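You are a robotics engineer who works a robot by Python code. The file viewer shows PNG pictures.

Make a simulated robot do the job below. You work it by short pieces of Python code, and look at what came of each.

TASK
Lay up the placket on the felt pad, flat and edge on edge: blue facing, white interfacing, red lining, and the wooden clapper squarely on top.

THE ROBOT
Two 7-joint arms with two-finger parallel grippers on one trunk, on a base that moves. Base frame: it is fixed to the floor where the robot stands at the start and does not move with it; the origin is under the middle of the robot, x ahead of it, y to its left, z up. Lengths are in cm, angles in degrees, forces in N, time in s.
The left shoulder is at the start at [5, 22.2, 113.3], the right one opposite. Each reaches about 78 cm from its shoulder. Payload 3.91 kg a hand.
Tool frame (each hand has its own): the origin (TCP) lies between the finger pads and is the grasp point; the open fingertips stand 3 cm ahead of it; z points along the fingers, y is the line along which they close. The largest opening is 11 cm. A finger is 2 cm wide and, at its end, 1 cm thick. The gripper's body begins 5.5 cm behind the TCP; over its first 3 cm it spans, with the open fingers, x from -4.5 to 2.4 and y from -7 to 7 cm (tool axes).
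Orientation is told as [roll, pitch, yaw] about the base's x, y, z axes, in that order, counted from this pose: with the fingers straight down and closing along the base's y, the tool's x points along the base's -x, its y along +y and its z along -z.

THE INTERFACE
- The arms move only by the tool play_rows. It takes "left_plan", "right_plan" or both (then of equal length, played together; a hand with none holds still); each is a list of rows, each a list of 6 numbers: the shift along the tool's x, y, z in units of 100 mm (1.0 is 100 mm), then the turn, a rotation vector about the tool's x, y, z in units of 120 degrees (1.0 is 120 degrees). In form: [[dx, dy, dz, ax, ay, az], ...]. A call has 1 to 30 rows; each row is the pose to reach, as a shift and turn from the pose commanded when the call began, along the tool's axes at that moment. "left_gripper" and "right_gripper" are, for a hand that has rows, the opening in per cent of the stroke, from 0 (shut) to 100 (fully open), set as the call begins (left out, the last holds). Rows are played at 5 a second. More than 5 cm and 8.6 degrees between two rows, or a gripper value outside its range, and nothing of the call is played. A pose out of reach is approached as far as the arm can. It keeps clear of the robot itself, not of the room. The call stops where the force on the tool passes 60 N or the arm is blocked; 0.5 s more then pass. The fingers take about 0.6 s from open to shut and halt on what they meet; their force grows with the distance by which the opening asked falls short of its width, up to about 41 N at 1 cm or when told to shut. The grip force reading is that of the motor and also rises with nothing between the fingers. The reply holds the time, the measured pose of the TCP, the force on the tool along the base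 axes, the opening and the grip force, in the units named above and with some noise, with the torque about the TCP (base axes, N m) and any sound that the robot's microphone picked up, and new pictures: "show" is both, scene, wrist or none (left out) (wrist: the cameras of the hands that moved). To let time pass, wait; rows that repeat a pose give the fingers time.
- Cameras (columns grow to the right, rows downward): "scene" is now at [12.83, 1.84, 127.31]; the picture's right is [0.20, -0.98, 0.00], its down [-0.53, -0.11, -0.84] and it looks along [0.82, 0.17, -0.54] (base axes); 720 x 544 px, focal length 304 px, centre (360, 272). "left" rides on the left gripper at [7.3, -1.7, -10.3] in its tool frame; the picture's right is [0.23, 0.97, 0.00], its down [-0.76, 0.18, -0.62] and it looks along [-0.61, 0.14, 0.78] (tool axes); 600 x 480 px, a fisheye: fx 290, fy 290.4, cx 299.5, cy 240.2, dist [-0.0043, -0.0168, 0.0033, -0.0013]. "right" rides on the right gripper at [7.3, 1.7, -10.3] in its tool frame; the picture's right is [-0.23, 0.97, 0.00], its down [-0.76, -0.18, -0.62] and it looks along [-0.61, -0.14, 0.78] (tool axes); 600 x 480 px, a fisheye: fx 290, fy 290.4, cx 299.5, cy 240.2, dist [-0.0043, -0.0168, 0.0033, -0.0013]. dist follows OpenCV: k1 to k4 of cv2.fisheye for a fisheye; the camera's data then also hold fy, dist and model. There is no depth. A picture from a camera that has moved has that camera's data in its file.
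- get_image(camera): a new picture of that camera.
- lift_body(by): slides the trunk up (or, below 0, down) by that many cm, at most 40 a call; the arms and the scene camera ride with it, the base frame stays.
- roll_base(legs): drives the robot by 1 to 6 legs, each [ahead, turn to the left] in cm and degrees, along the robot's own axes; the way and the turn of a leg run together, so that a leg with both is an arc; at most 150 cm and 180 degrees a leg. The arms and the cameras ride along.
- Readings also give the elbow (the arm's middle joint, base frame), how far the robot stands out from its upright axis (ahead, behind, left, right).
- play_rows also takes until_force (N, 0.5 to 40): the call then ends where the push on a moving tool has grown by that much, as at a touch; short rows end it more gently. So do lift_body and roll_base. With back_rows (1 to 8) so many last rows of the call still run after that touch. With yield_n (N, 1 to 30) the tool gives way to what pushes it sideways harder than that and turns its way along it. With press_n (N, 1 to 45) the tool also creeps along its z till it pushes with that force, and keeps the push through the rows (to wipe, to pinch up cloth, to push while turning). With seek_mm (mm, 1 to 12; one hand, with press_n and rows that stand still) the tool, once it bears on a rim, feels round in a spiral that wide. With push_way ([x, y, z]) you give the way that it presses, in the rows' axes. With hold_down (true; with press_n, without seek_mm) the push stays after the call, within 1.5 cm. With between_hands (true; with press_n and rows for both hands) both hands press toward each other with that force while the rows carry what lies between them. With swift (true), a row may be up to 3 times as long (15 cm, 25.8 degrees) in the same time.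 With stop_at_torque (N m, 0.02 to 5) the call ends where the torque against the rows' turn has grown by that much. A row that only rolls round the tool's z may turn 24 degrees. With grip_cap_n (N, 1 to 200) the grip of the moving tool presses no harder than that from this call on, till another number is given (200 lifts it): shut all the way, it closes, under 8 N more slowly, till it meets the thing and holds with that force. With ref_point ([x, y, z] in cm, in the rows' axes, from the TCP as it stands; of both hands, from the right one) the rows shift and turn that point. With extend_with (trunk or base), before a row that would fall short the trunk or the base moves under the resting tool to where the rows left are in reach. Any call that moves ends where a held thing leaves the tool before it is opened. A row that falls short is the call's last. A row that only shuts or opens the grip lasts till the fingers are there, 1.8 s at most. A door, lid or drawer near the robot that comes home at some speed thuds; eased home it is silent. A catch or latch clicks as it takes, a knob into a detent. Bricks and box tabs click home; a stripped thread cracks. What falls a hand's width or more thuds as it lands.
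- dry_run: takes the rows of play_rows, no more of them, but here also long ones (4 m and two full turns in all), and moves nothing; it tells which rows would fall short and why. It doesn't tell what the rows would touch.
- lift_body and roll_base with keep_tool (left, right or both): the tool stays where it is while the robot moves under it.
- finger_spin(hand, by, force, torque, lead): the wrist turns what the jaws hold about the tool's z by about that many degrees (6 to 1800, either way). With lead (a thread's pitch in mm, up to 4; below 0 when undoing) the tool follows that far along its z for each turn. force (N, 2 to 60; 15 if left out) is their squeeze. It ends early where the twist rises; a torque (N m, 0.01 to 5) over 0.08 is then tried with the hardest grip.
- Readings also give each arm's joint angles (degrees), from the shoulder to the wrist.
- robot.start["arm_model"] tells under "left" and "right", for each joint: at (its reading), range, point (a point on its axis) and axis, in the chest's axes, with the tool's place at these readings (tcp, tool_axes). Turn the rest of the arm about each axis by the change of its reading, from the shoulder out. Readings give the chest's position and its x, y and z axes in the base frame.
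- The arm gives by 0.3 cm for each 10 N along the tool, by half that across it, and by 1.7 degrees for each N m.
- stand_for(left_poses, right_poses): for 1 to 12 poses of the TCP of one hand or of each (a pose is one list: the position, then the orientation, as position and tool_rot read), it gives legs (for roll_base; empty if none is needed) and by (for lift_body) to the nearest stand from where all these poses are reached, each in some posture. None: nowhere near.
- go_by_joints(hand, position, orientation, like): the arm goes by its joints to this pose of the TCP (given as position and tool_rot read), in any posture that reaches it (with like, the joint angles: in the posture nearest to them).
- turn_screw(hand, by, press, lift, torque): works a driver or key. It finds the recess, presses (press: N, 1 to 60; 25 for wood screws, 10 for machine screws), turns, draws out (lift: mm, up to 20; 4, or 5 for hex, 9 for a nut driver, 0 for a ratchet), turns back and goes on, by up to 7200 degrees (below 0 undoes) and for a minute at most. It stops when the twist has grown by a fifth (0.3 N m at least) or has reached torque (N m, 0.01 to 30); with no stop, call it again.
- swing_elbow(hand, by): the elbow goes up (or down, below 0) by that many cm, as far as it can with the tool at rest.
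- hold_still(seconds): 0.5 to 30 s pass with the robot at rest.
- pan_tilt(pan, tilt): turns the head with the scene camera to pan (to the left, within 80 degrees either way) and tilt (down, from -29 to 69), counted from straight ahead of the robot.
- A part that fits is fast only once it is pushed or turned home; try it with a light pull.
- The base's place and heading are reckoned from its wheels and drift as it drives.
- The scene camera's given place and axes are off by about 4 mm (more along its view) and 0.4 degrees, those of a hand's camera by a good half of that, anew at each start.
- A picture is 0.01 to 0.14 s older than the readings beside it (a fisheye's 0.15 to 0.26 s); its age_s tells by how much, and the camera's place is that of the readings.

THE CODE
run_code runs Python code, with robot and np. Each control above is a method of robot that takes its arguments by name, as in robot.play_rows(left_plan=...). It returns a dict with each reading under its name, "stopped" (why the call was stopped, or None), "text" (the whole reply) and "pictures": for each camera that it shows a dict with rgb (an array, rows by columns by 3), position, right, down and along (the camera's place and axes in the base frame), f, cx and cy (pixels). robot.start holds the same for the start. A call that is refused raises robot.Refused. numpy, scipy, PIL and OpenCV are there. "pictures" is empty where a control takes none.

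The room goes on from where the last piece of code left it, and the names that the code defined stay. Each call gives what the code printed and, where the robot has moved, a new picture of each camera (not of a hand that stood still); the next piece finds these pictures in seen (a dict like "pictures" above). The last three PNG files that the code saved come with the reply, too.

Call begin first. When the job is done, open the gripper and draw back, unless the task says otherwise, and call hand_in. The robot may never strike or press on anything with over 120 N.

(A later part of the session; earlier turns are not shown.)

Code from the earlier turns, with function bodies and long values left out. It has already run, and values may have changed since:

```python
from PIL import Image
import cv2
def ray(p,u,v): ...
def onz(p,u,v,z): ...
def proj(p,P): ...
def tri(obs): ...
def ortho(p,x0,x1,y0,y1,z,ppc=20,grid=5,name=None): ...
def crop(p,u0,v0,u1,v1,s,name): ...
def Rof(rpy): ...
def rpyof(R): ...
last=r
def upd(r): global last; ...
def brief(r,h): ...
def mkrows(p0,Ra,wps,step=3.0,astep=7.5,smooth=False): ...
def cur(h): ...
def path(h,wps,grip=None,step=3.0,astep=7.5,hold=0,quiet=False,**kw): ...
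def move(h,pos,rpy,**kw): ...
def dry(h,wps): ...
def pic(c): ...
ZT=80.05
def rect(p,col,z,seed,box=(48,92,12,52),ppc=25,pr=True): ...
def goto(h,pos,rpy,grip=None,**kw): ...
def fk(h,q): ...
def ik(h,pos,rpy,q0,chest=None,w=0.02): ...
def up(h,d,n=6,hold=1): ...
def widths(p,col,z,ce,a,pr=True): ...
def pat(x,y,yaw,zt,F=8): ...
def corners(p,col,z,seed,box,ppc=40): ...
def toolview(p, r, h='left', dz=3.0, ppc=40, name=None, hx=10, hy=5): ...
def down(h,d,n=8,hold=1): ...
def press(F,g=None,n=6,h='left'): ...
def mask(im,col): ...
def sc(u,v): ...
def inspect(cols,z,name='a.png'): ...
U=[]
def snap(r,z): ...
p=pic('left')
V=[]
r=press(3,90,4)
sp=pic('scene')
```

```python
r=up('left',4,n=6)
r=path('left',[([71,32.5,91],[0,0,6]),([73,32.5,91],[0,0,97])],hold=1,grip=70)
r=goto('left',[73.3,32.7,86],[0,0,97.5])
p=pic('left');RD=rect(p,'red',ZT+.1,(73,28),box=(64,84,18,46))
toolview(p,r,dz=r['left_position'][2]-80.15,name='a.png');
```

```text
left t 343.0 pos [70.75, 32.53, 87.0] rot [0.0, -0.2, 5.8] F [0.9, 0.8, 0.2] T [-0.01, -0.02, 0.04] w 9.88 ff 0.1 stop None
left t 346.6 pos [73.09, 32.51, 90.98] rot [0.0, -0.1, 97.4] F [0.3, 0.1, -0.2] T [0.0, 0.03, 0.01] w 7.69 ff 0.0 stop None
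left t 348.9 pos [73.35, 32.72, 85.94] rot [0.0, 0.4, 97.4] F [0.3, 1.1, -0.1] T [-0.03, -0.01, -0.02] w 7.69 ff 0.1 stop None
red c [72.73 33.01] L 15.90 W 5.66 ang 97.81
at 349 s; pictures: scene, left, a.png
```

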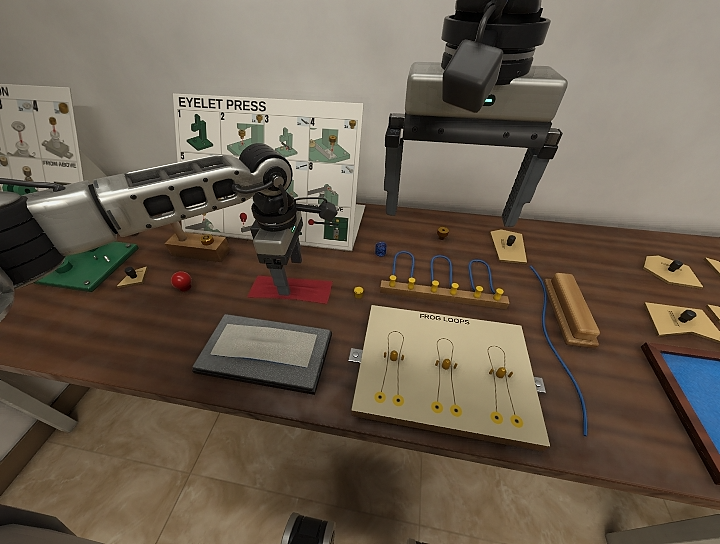

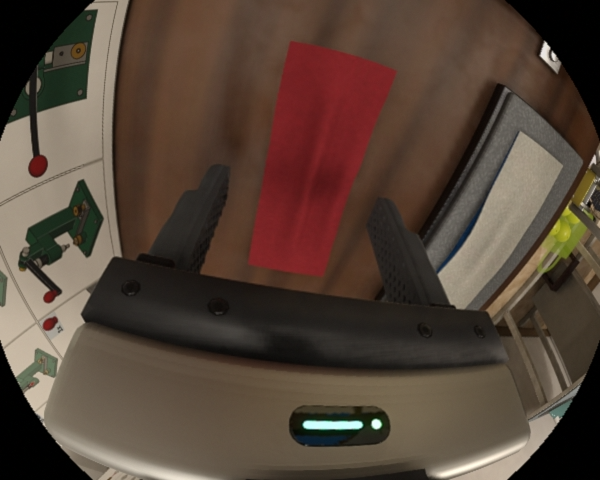

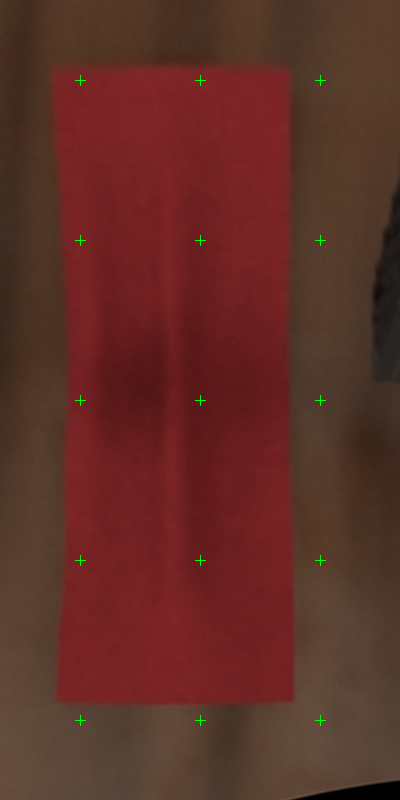

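```python
a=np.radians(97.8);u=np.array([np.cos(a),np.sin(a)]);v=np.array([-u[1],u[0]]);c=np.array([72.75,33.0])
r=move('left',[72.75,33,85.5],[0,0,97.8],grip=0,hold=3)
for s,t in [(0,0),(0.5,2.0),(2.5,2.0),(-1.5,2.0)]:
    q=c+s*u+t*v; pat(q[0],q[1],97.8,83.1,F=8)
r=goto('left',[72.75,33,86],[0,0,97.8],grip=70)
p=pic('left');RD=rect(p,'red',ZT+.1,(73,28),box=(64,84,18,46))
toolview(p,r,dz=r['left_position'][2]-80.15,name='a.png');
```

```text
left t 349.8 pos [72.65, 32.94, 85.51] rot [0.0, -0.1, 97.7] F [0.0, -0.3, -0.9] T [-0.01, 0.0, 0.0] w 0.0 ff 28.6 stop None
left t 353.2 pos [72.73, 32.94, 83.11] rot [-0.2, -0.2, 98.2] F [-0.8, 0.7, 6.7] T [0.05, 0.03, -0.01] w 0.0 ff 27.9 stop None
left t 354.4 pos [72.71, 32.84, 84.57] rot [0.0, 0.0, 98.2] F [0.4, 0.4, -0.6] T [0.01, -0.01, 0.01] w 0.0 ff 27.8 stop None
left t 357.8 pos [70.9, 33.19, 83.22] rot [0.0, -0.1, 97.7] F [-1.0, 0.9, 6.1] T [0.01, 0.02, 0.0] w 0.0 ff 27.9 stop None
left t 359.0 pos [70.87, 33.22, 84.61] rot [0.1, -0.1, 97.7] F [-0.3, -0.9, -0.8] T [0.01, -0.02, -0.03] w 0.0 ff 28.5 stop None
left t 362.5 pos [70.3, 35.18, 83.15] rot [-0.2, -0.1, 97.8] F [0.0, 1.4, 7.8] T [0.01, 0.03, -0.03] w 0.0 ff 28.0 stop None
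left t 363.7 pos [70.32, 35.28, 84.58] rot [0.0, -0.1, 97.6] F [-1.8, -0.2, 0.3] T [-0.01, 0.01, 0.03] w 0.0 ff 27.6 stop None
left t 367.5 pos [71.17, 31.15, 83.14] rot [-0.1, 0.0, 97.8] F [-1.2, 0.4, 7.6] T [0.02, 0.08, 0.04] w 0.0 ff 28.0 stop None
left t 368.7 pos [71.18, 31.13, 84.62] rot [0.0, 0.0, 97.8] F [-0.8, -0.5, 0.2] T [0.05, -0.03, -0.02] w 0.0 ff 27.6 stop None
left t 369.4 pos [72.75, 33.03, 85.96] rot [0.0, 0.0, 97.8] F [0.5, 1.0, 0.0] T [0.0, -0.04, -0.04] w 7.7 ff 0.1 stop None
red c [72.53 32.95] L 15.99 W 5.83 ang 97.58
at 369 s; pictures: scene, left, a.png
```

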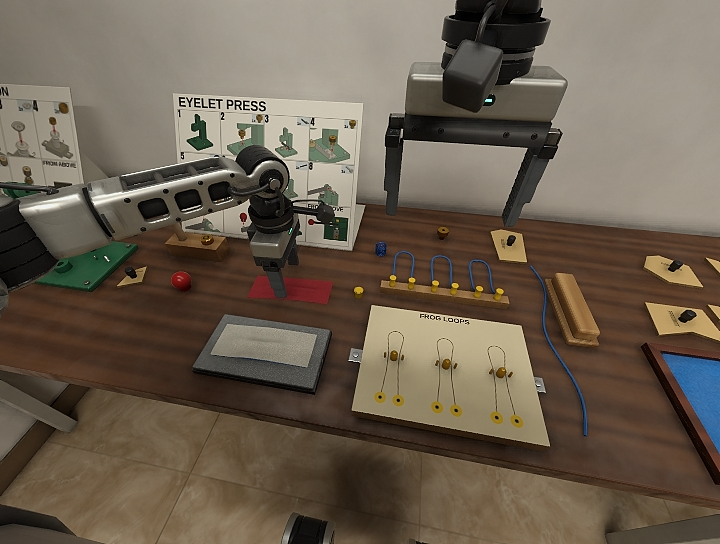

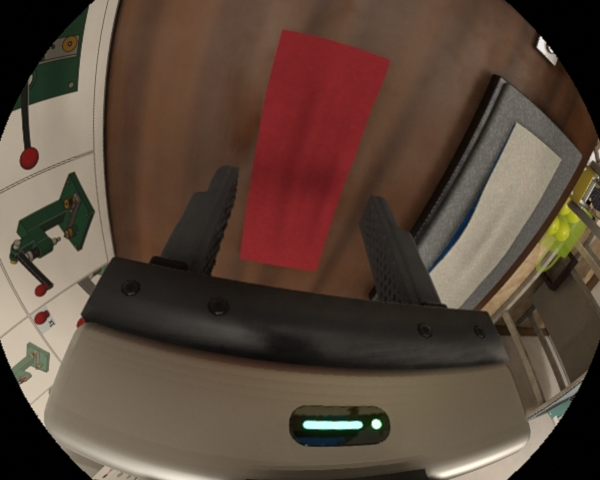

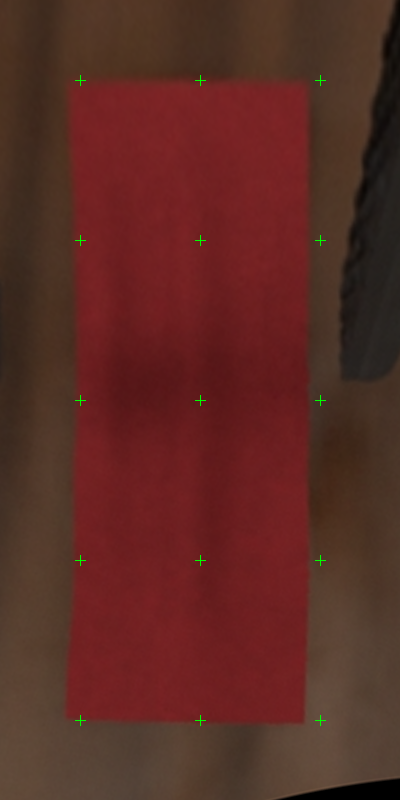

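```python
r=move('left',[72.65,32.95,83.9],[0,0,97.6],grip=37,step=0.5,hold=2)
r=down('left',r['left_position'][2]-83.25,n=4,hold=0)
r=press(7,n=8);V=[toolview(pic('left'),r)]
Image.fromarray(np.hstack(V)).save('a.png')
```

```text
left t 370.9 pos [72.64, 32.82, 83.76] rot [0.0, -0.1, 97.9] F [-0.8, -0.7, -0.1] T [-0.01, -0.02, 0.0] w 4.09 ff 0.0 stop None
left t 371.8 pos [72.38, 32.84, 83.46] rot [0.0, 0.0, 97.8] F [0.4, 0.5, -0.3] T [0.0, -0.03, -0.01] w 4.09 ff 0.0 stop None
left t 373.7 pos [72.4, 32.99, 83.09] rot [-0.1, 0.0, 97.8] F [-0.9, 0.8, 8.4] T [0.03, 0.01, 0.01] w 4.09 ff 0.1 stop None
at 374 s; pictures: scene, left, a.png
```

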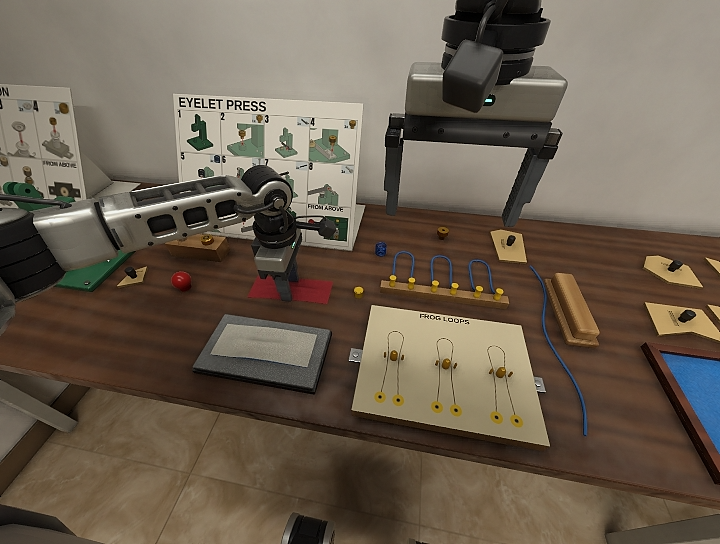

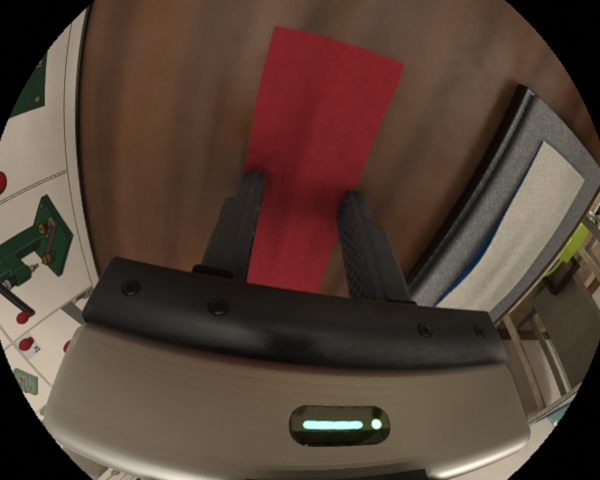

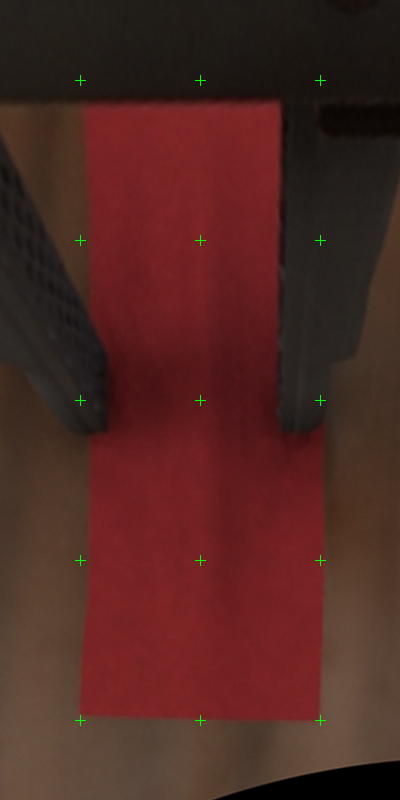

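```python
r=up('left',0.9,n=4,hold=0)
r=upd(robot.play_rows(left_plan=[[0,-0.014,0,0,0,0],[0,-0.028,0,0,0,0],[0,-0.028,0,0,0,0]]));brief(r,'left')
r=down('left',r['left_position'][2]-83.25,n=4,hold=0)
r=press(7,n=8);V=[toolview(pic('left'),r)]
Image.fromarray(np.hstack(V)).save('a.png')
```

```text
left t 375.0 pos [72.45, 32.78, 83.8] rot [0.0, -0.1, 97.8] F [0.0, 0.5, 0.5] T [0.0, 0.0, -0.02] w 4.09 ff 0.1 stop None
left t 375.7 pos [72.58, 32.92, 83.62] rot [0.1, -0.1, 97.8] F [0.0, -0.4, 0.1] T [-0.05, 0.02, -0.02] w 4.09 ff 0.0 stop None
left t 376.6 pos [72.72, 33.08, 83.26] rot [0.1, -0.1, 97.8] F [-0.2, 0.3, -0.2] T [-0.04, -0.03, 0.0] w 4.09 ff 0.0 stop None
left t 378.4 pos [72.66, 32.98, 83.11] rot [0.0, -0.1, 97.8] F [-1.0, 1.1, 5.8] T [0.01, 0.03, -0.02] w 4.09 ff 0.1 stop None
at 378 s; pictures: scene, a.png
```

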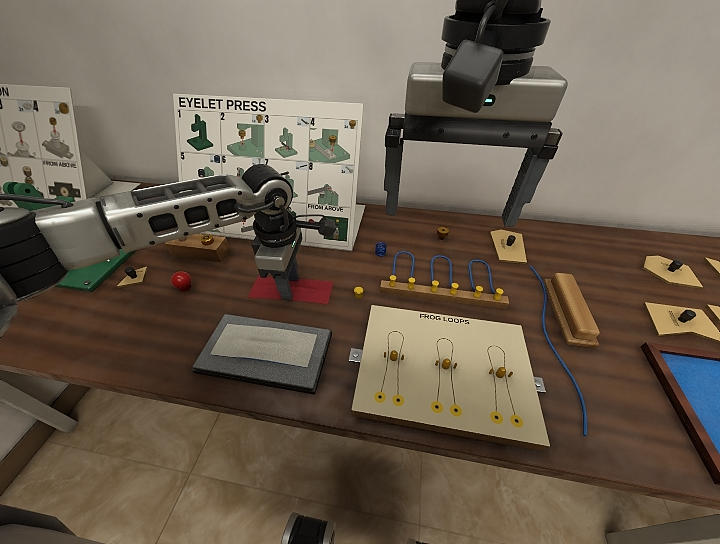

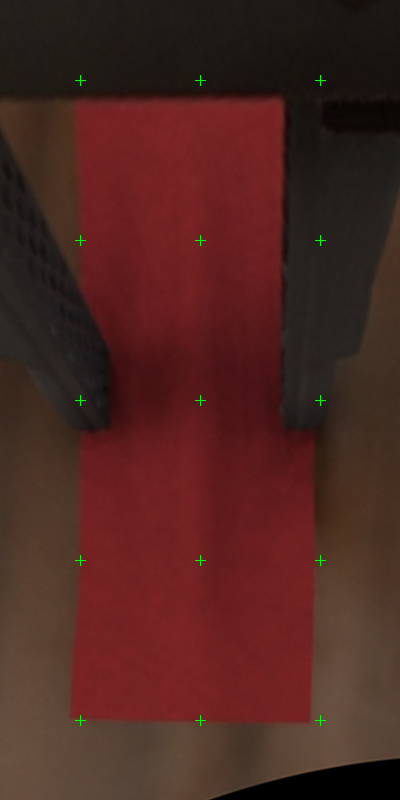

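```python
V=[];U=[]
r=press(7,0,6);snap(r,80.15)
if r['left_grip_width']<0.35:
    r=up('left',5.6,n=12,hold=1);snap(r,r['left_position'][2]-3.5)
Image.fromarray(np.hstack(V)).save('a.png');Image.fromarray(np.vstack(U)).save('b.png')
```

```text
left t 384.6 pos [72.69, 33.0, 83.11] rot [-0.3, 0.2, 97.7] F [0.7, -0.4, 6.4] T [-0.03, 0.02, -0.01] w 0.24 ff 8.8 stop None
left t 387.5 pos [72.63, 32.99, 88.33] rot [-0.2, 0.2, 97.7] F [-0.2, 0.0, -0.3] T [0.01, 0.0, 0.0] w 0.24 ff 8.0 stop None
at 388 s; pictures: scene, left, a.png, b.png
```

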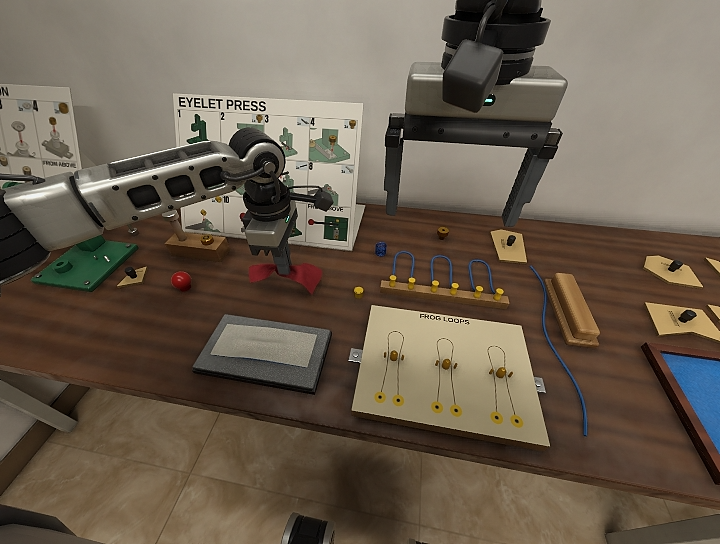

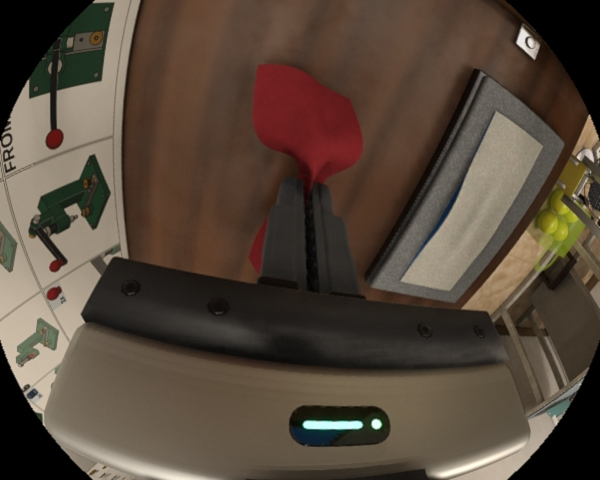

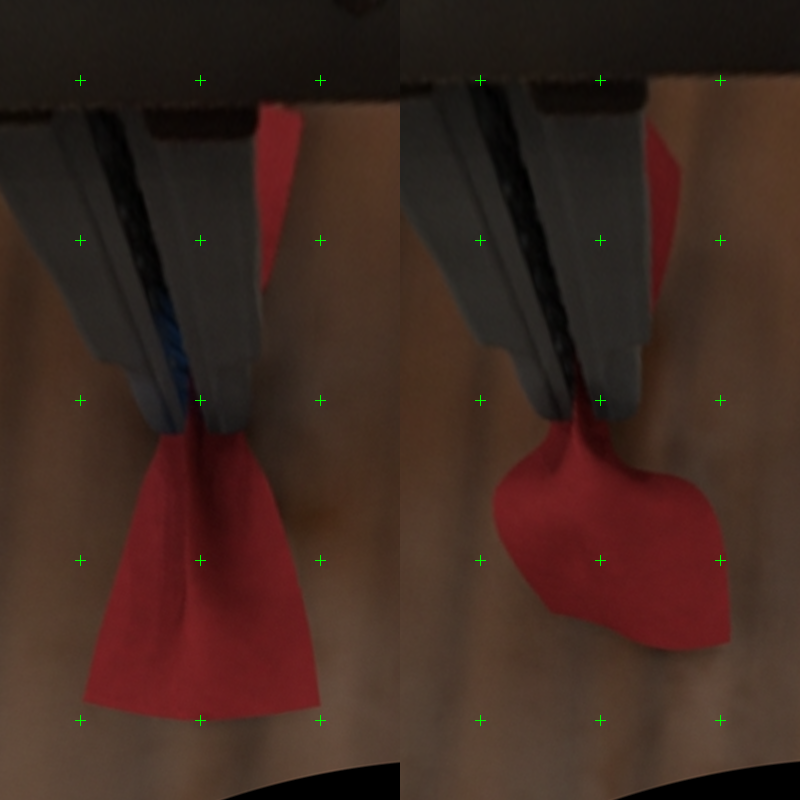

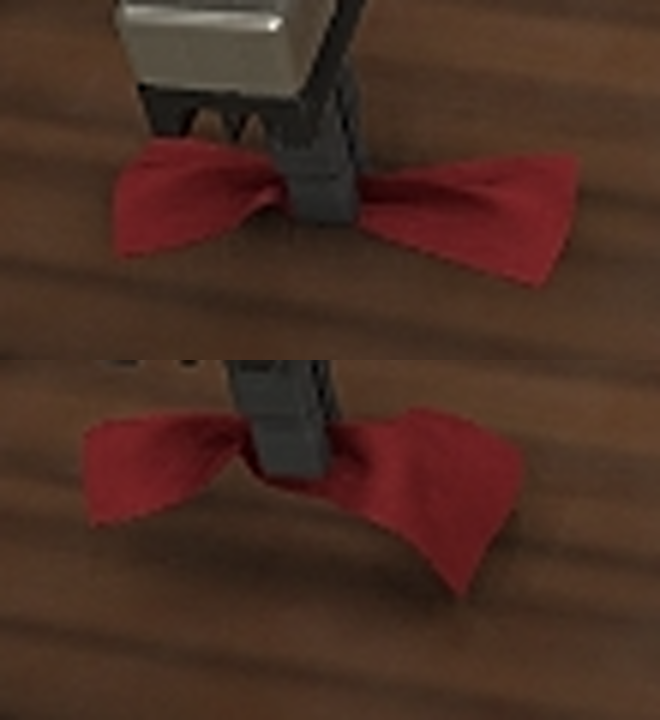

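```python
V=[];U=[]
r=down('left',last['left_position'][2]-84.3,n=14);snap(r,80.15)
r=down('left',last['left_position'][2]-83.35,n=5)
r=press(3,n=7);snap(r,80.15)
r=press(3,18,4);snap(r,80.15)
r=press(3,37,4);snap(r,80.15)
Image.fromarray(np.hstack(V)).save('a.png');Image.fromarray(np.vstack(U)).save('b.png')
```

```text
left t 390.8 pos [72.71, 33.04, 84.41] rot [-0.2, 0.1, 97.7] F [0.3, -0.4, -1.1] T [0.0, -0.01, 0.01] w 0.24 ff 8.2 stop None
left t 392.3 pos [72.92, 33.03, 83.55] rot [-0.2, 0.2, 97.7] F [0.5, 0.4, 0.6] T [0.02, 0.02, -0.01] w 0.24 ff 8.8 stop None
left t 393.9 pos [72.71, 33.0, 83.09] rot [-0.3, 0.1, 97.7] F [0.2, 0.0, 2.9] T [0.02, 0.01, 0.01] w 0.24 ff 8.9 stop None
left t 395.2 pos [72.72, 33.0, 83.08] rot [-0.3, 0.1, 97.7] F [-0.4, 0.4, 4.4] T [-0.02, 0.09, 0.03] w 1.94 ff 0.1 stop None
left t 396.6 pos [72.71, 33.02, 83.09] rot [-0.2, 0.2, 97.7] F [0.1, -0.5, 1.6] T [-0.01, 0.04, 0.0] w 4.04 ff 0.0 stop None
at 397 s; pictures: scene, left, a.png, b.png
```

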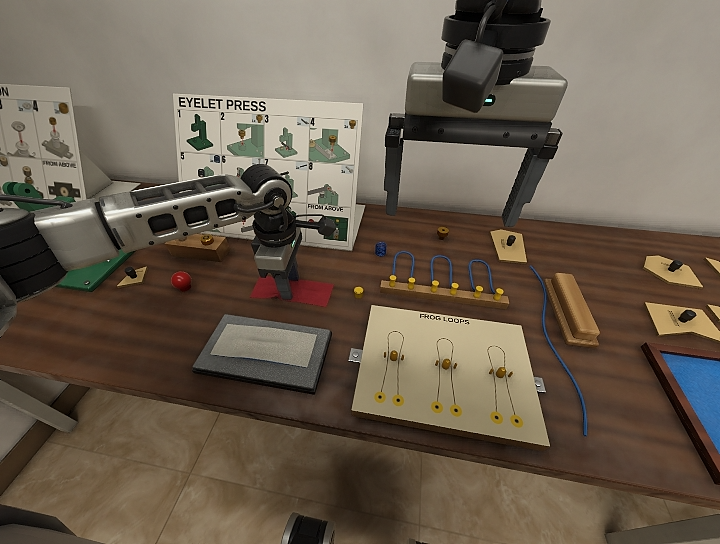

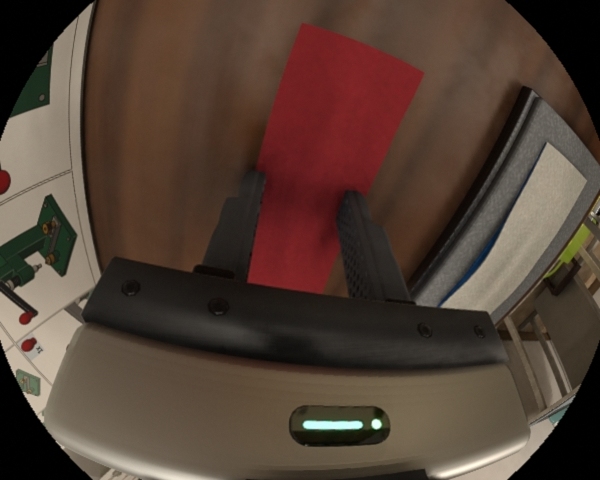

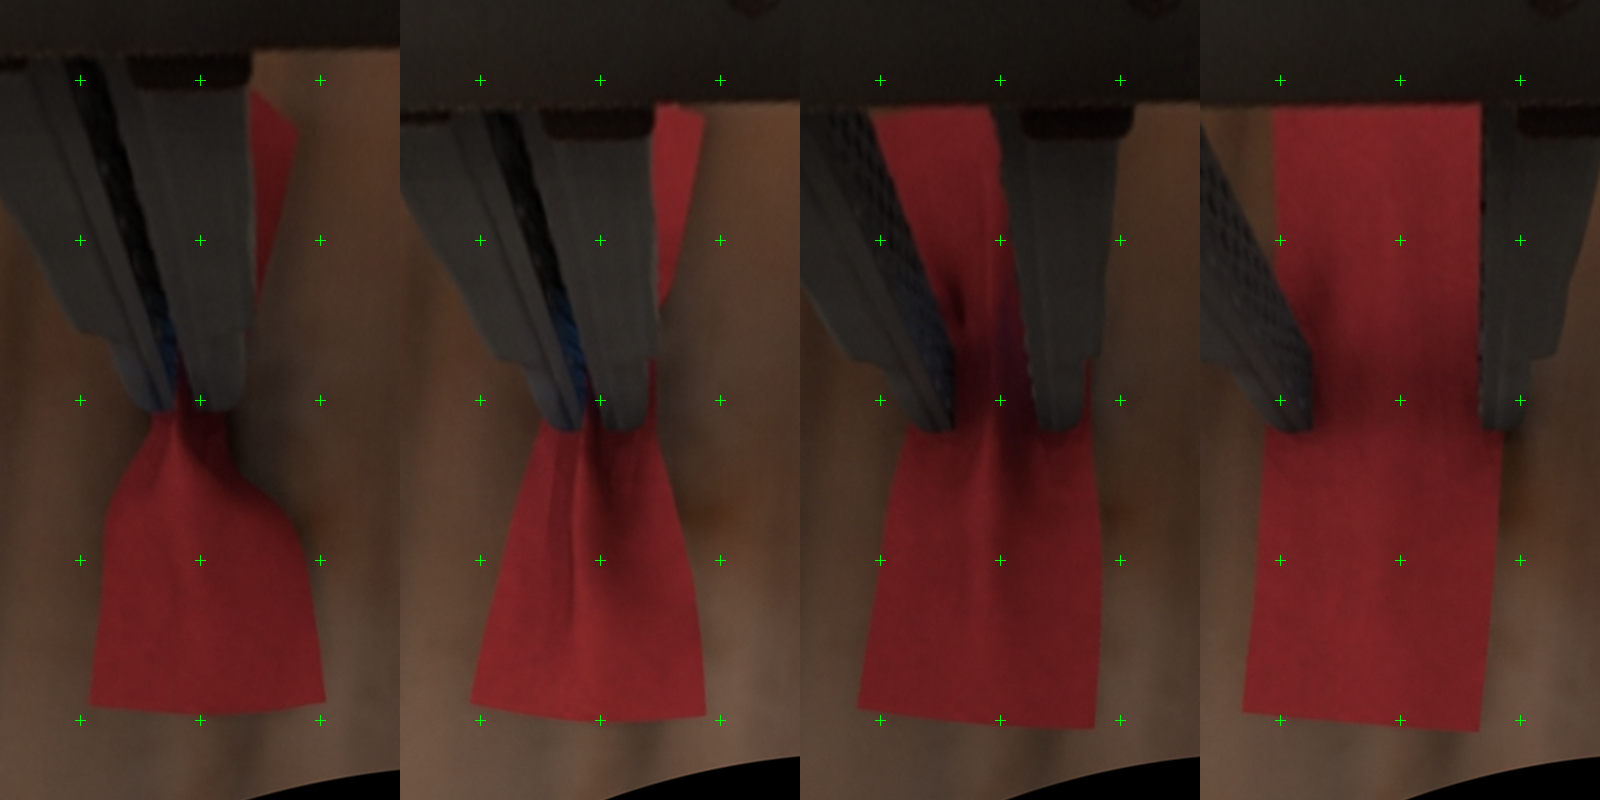

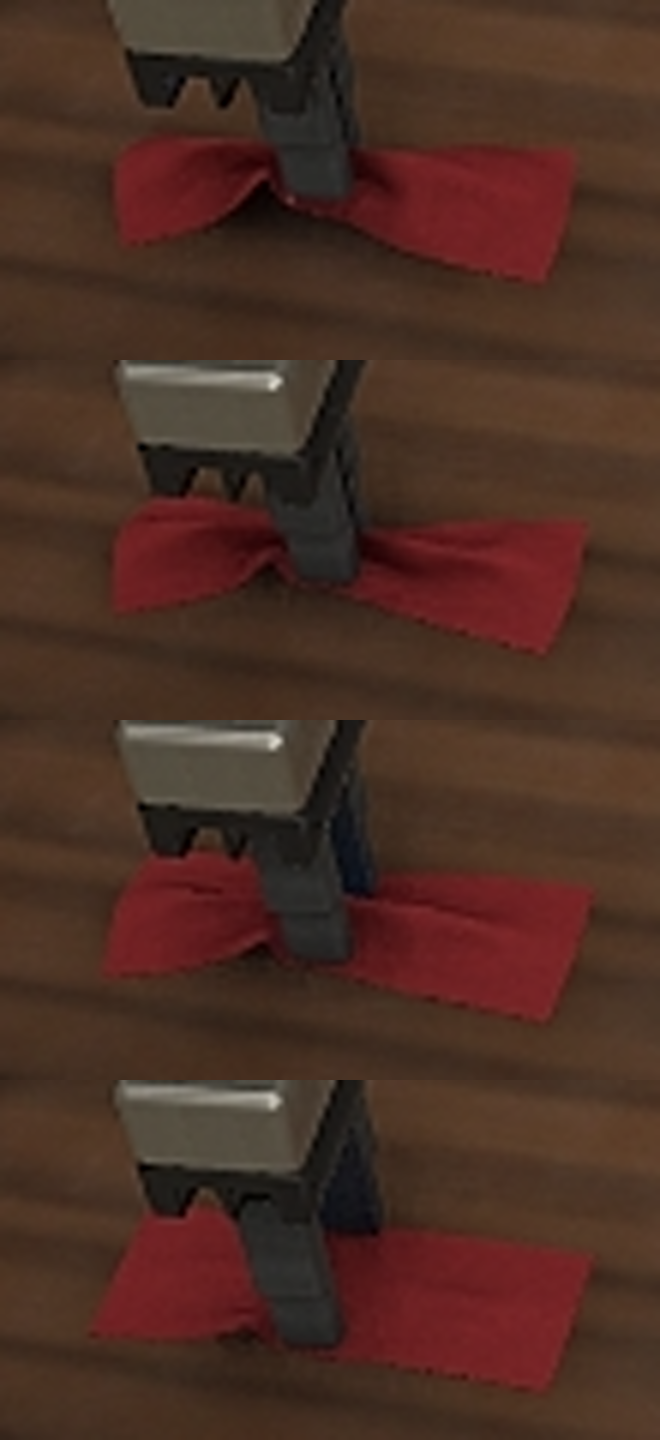

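```python
r=up('left',3)
r=upd(robot.play_rows(left_plan=[[0]*6]*4,left_gripper=70))
p=pic('left');RD=rect(p,'red',ZT+.1,(73,28),box=(64,84,18,46))
toolview(p,r,dz=r['left_position'][2]-80.15,name='a.png');
crop(pic('scene'),235,255,345,315,10,'b.png')
```

```text
left t 398.2 pos [72.73, 33.06, 86.27] rot [-0.3, 0.1, 97.8] F [0.3, -0.3, 0.3] T [-0.01, 0.01, 0.03] w 4.04 ff 0.1 stop None
red c [72.43 32.58] L 15.79 W 5.77 ang 94.03
at 399 s; pictures: scene, left, a.png, b.png
```

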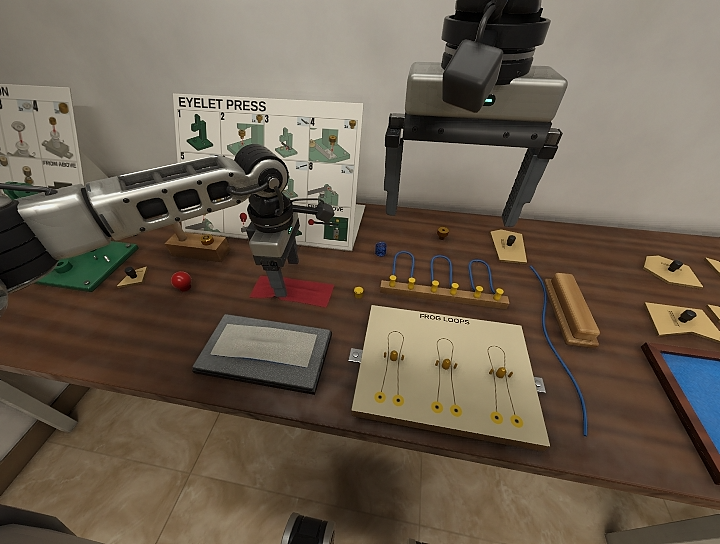

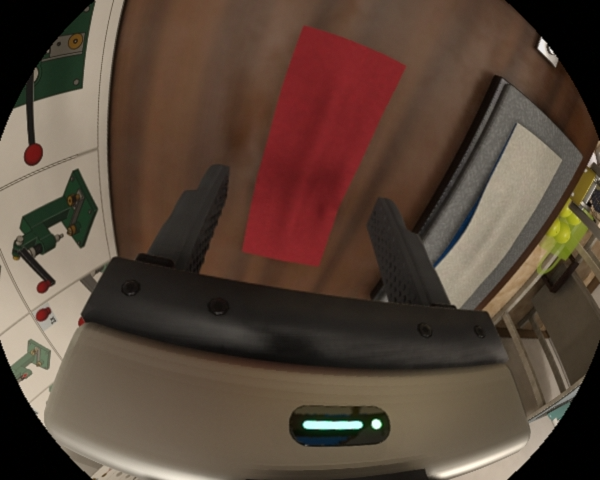

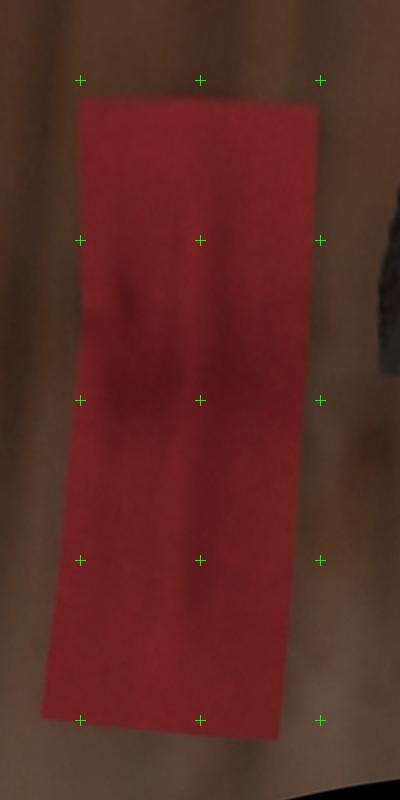

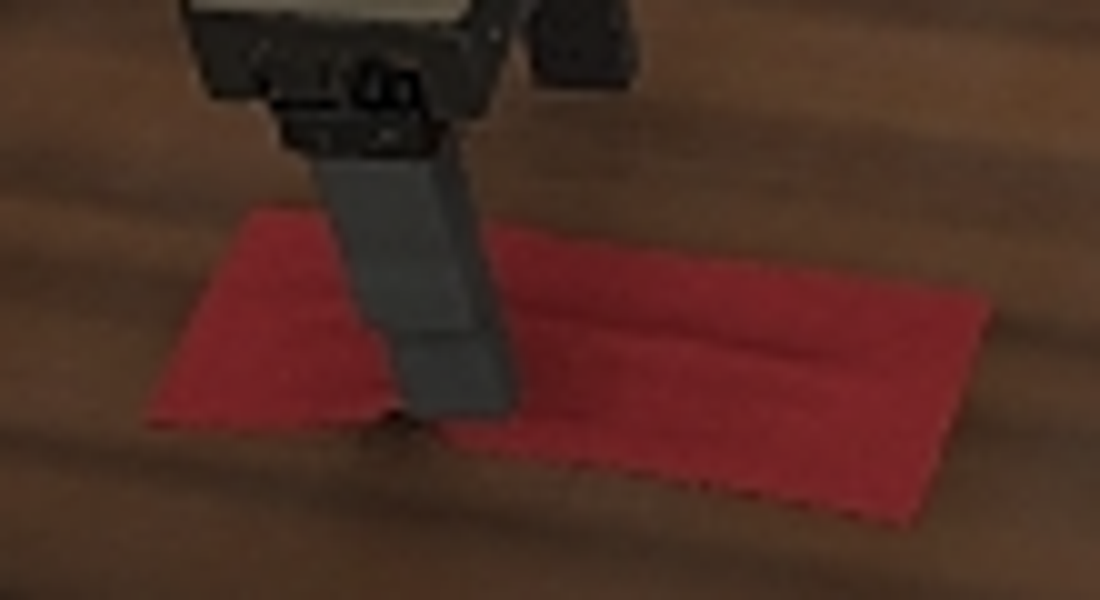

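```python
a=np.radians(97.8);u=np.array([np.cos(a),np.sin(a)]);v=np.array([-u[1],u[0]]);c=np.array([72.73,33.06])
r=move('left',[72.73,33.06,85.5],[0,0,96],grip=0,hold=3)
for s,t in [(2.2,2.2),(-1,0.3),(2.2,0.5)]:
    q=c+s*u+t*v; pat(q[0],q[1],96,83.1,F=8)
r=goto('left',[72.5,32.6,86],[0,0,94.5],grip=70)
r=upd(robot.hold_still(seconds=0.6))
p=pic('left');RD=rect(p,'red',ZT+.1,(73,28),box=(64,84,18,46))
toolview(p,r,dz=r['left_position'][2]-80.15,name='a.png');
crop(pic('scene'),235,255,345,315,10,'b.png')
```

```text
left t 400.3 pos [72.74, 33.13, 85.2] rot [0.1, -0.2, 95.6] F [0.1, 0.3, 0.0] T [0.03, -0.02, 0.05] w 0.0 ff 32.8 stop None
left t 404.1 pos [70.48, 34.74, 83.15] rot [-0.3, -0.3, 96.0] F [-1.3, 0.7, 7.9] T [0.04, 0.07, 0.02] w 0.0 ff 31.3 stop None
left t 405.4 pos [70.3, 34.84, 84.58] rot [-0.2, -0.3, 96.0] F [0.3, 0.1, 0.1] T [0.03, 0.0, 0.0] w 0.0 ff 32.4 stop None
left t 409.1 pos [72.51, 31.92, 83.1] rot [-0.4, 0.2, 96.0] F [-1.8, 0.6, 8.7] T [0.04, 0.05, 0.05] w 0.0 ff 31.7 stop None
left t 410.3 pos [72.5, 31.84, 84.57] rot [-0.4, 0.3, 96.0] F [1.1, -0.1, 0.1] T [0.02, 0.04, -0.02] w 0.0 ff 31.8 stop None
left t 414.1 pos [72.18, 35.0, 83.12] rot [0.0, 0.2, 96.1] F [-1.2, -0.6, 7.3] T [0.01, 0.09, 0.01] w 0.0 ff 31.5 stop None
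left t 415.2 pos [72.17, 35.09, 84.47] rot [0.1, 0.3, 96.1] F [0.0, -0.2, 0.1] T [-0.02, 0.03, 0.02] w 0.0 ff 31.2 stop None
left t 417.3 pos [72.62, 32.56, 85.94] rot [-0.3, 0.2, 94.2] F [1.2, 0.3, 1.0] T [0.01, 0.02, 0.0] w 7.75 ff 0.1 stop None
red c [72.31 32.64] L 15.97 W 5.88 ang 93.26
at 418 s; pictures: scene, left, a.png, b.png
```

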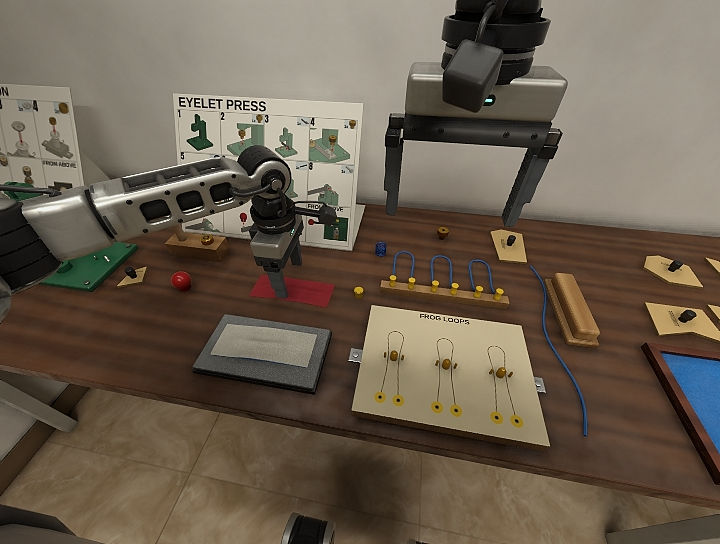

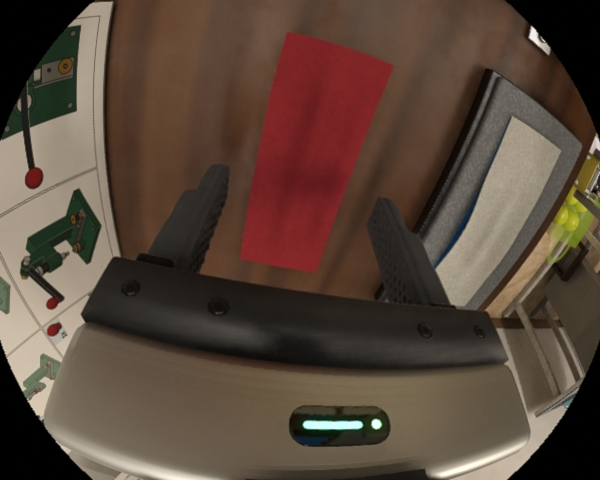

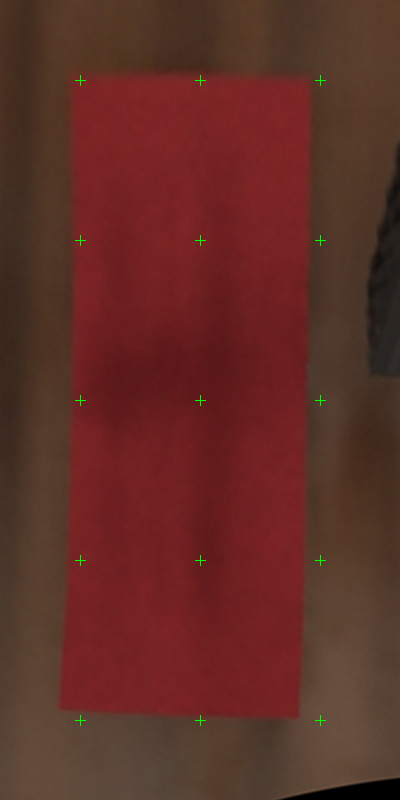

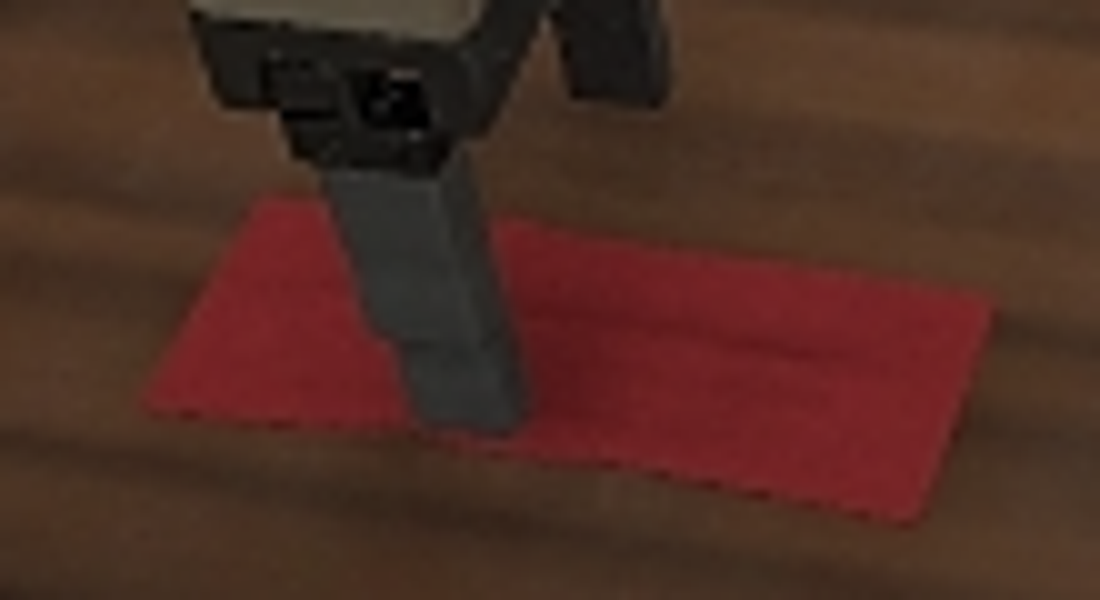

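```python
r=move('left',[72.5,32.55,83.9],[0,0,93.3],grip=31,step=0.5,hold=2)
r=down('left',r['left_position'][2]-83.3,n=4,hold=0)
r=press(7,n=8);V=[toolview(pic('left'),r)]
Image.fromarray(np.hstack(V)).save('a.png')
```

```text
left t 419.4 pos [72.41, 32.58, 84.1] rot [0.2, -0.3, 93.7] F [-0.1, 0.7, -0.1] T [0.03, -0.01, 0.0] w 3.39 ff 0.1 stop None
left t 420.5 pos [72.63, 32.5, 83.06] rot [0.2, -0.3, 93.7] F [-0.8, 0.4, 0.5] T [-0.02, -0.03, 0.0] w 3.39 ff 0.1 stop None
left t 422.2 pos [72.65, 32.48, 83.04] rot [0.1, -0.3, 93.7] F [-0.9, 0.7, 5.5] T [0.02, 0.0, 0.01] w 3.39 ff 0.0 stop None
at 422 s; pictures: scene, left, a.png
```

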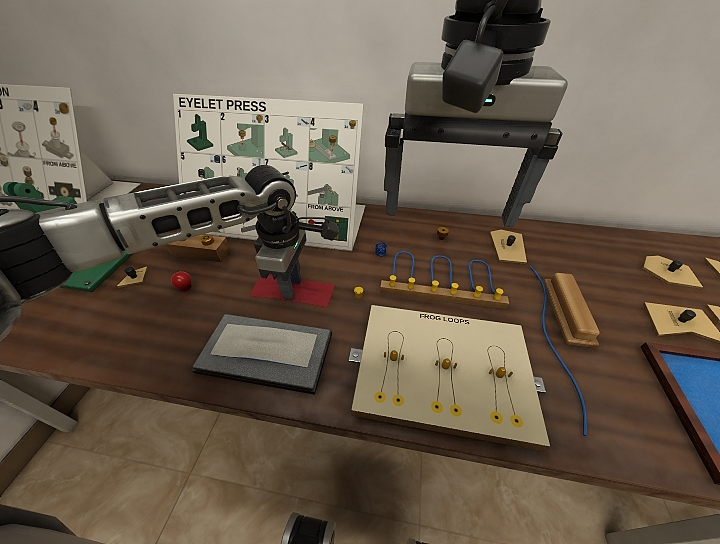

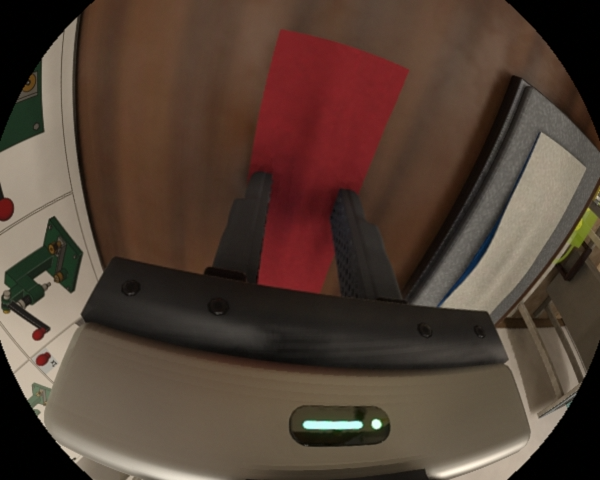

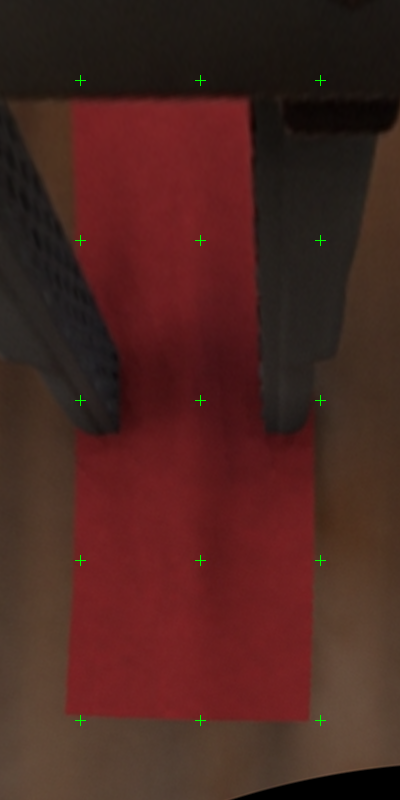

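```python
V=[];U=[]
r=press(7,0,6)
if r['left_finger_force']<30:
    r=upd(robot.play_rows(left_plan=[[0]*6]*3,left_gripper=0));brief(r,'left')
snap(r,80.15)
if r['left_grip_width']<0.35 and r['left_finger_force']>30:
    r=up('left',5.4,n=16,hold=1);snap(r,r['left_position'][2]-3.5)
Image.fromarray(np.hstack(V)).save('a.png');Image.fromarray(np.vstack(U)).save('b.png')
```

```text
left t 428.4 pos [72.64, 32.45, 83.08] rot [-0.1, 0.2, 93.4] F [1.4, 0.1, 6.3] T [0.0, 0.01, -0.01] w 0.24 ff 10.9 stop None
left t 429.1 pos [72.64, 32.45, 83.08] rot [-0.1, 0.2, 93.4] F [0.2, -0.4, 6.8] T [0.01, -0.03, 0.02] w 0.24 ff 11.4 stop None
at 429 s; pictures: scene, left, a.png, b.png
```

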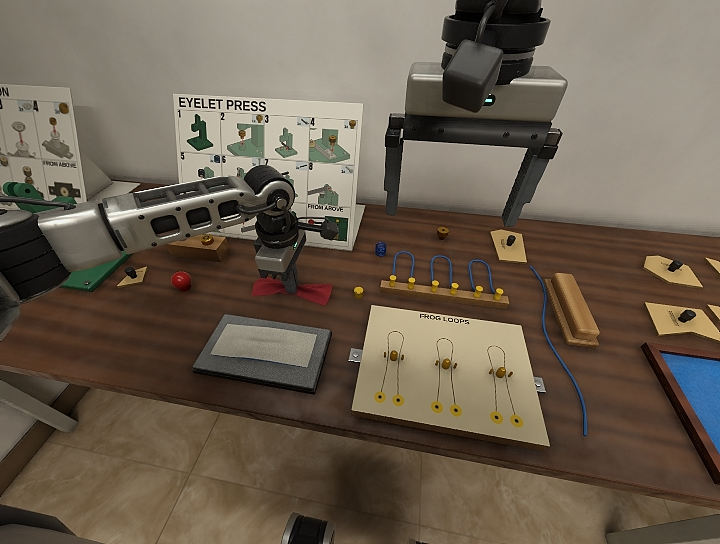

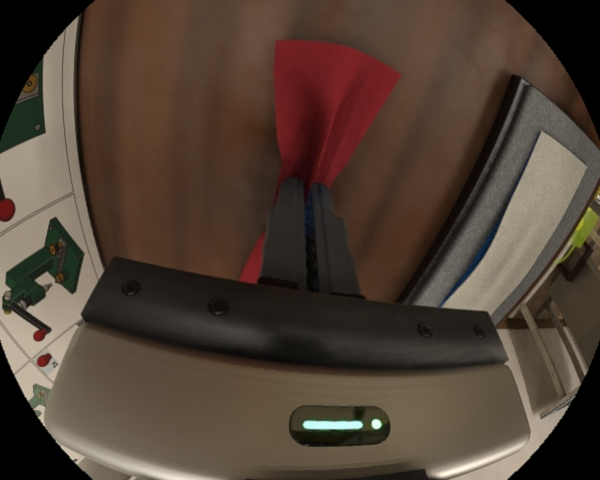

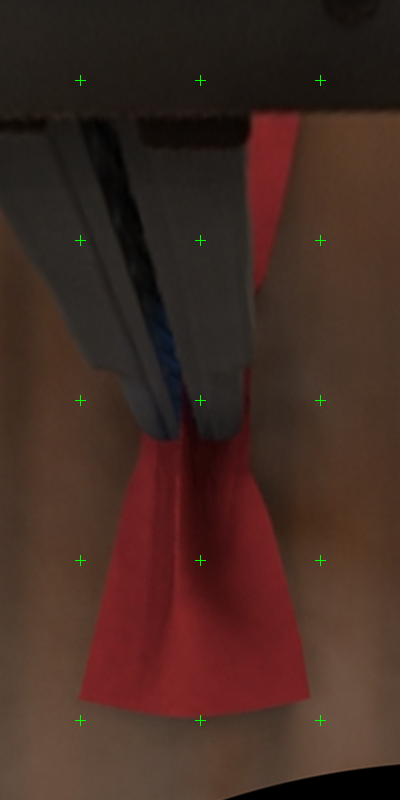

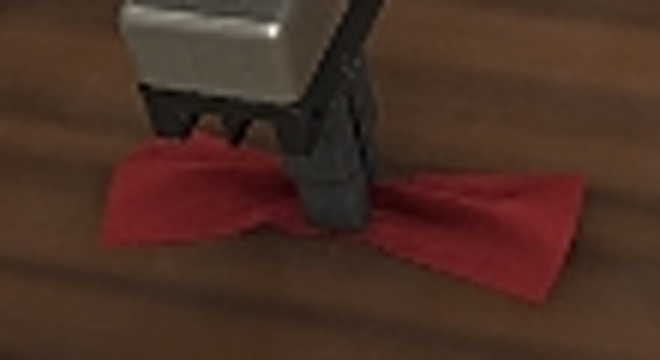

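```python
print(last['text'][-700:])
r=upd(robot.play_rows(left_plan=[[0]*6]*4,left_gripper=0,grip_cap_n=200));brief(r,'left')
V=[];U=[]
r=up('left',5.4,n=16,hold=1);snap(r,r['left_position'][2]-3.5)
Image.fromarray(np.hstack(V)).save('a.png');Image.fromarray(np.vstack(U)).save('b.png')
```

```text
lbow: [49.7, 49.69, 105.15]
right_position: [64.95, 7.09, 109.87]
right_tool_rot: [0.0, 0.0, 3.8]
right_ft_force: [-0.9, 0.5, 0.5]
right_mean force: [0.05, -0.06, -0.06]
right_ft_torque: [-0.01, 0.0, -0.03]
right_grip_width: 11.01
right_finger_force: 0.0
right_joint angles: [111.8, 20.5, -87.7, 94.6, -68.6, 98.1, -103.9]
right_elbow: [58.2, -20.86, 124.0]
left joints allow a turn about the tool's z of: [120.0, -220.0]
trunk travel left (down, up): [-37.4, 10.9]
robot x, y, heading: [24.52, 7.91, 4.0]
stands out: [55.1, 29.3, 46.6, 36.4]
chest position: [24.51, 7.91, 113.36]
chest axes: [[0.9978, 0.0669, 0.0005], [-0.0669, 0.9978, 0.0003], [-0.0005, -0.0003, 1.0]]
head pan, tilt: [10.0, 45.0]
left t 430.0 pos [72.64, 32.45, 83.08] rot [-0.1, 0.2, 93.4] F [0.8, -0.9, 7.4] T [0.03, -0.01, 0.02] w 0.24 ff 11.6 stop None
left t 433.6 pos [72.48, 32.54, 88.16] rot [0.3, 0.1, 93.4] F [0.2, 0.3, 0.5] T [0.01, -0.01, -0.01] w 0.24 ff 10.9 stop None
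at 434 s; pictures: scene, left, a.png, b.png
```

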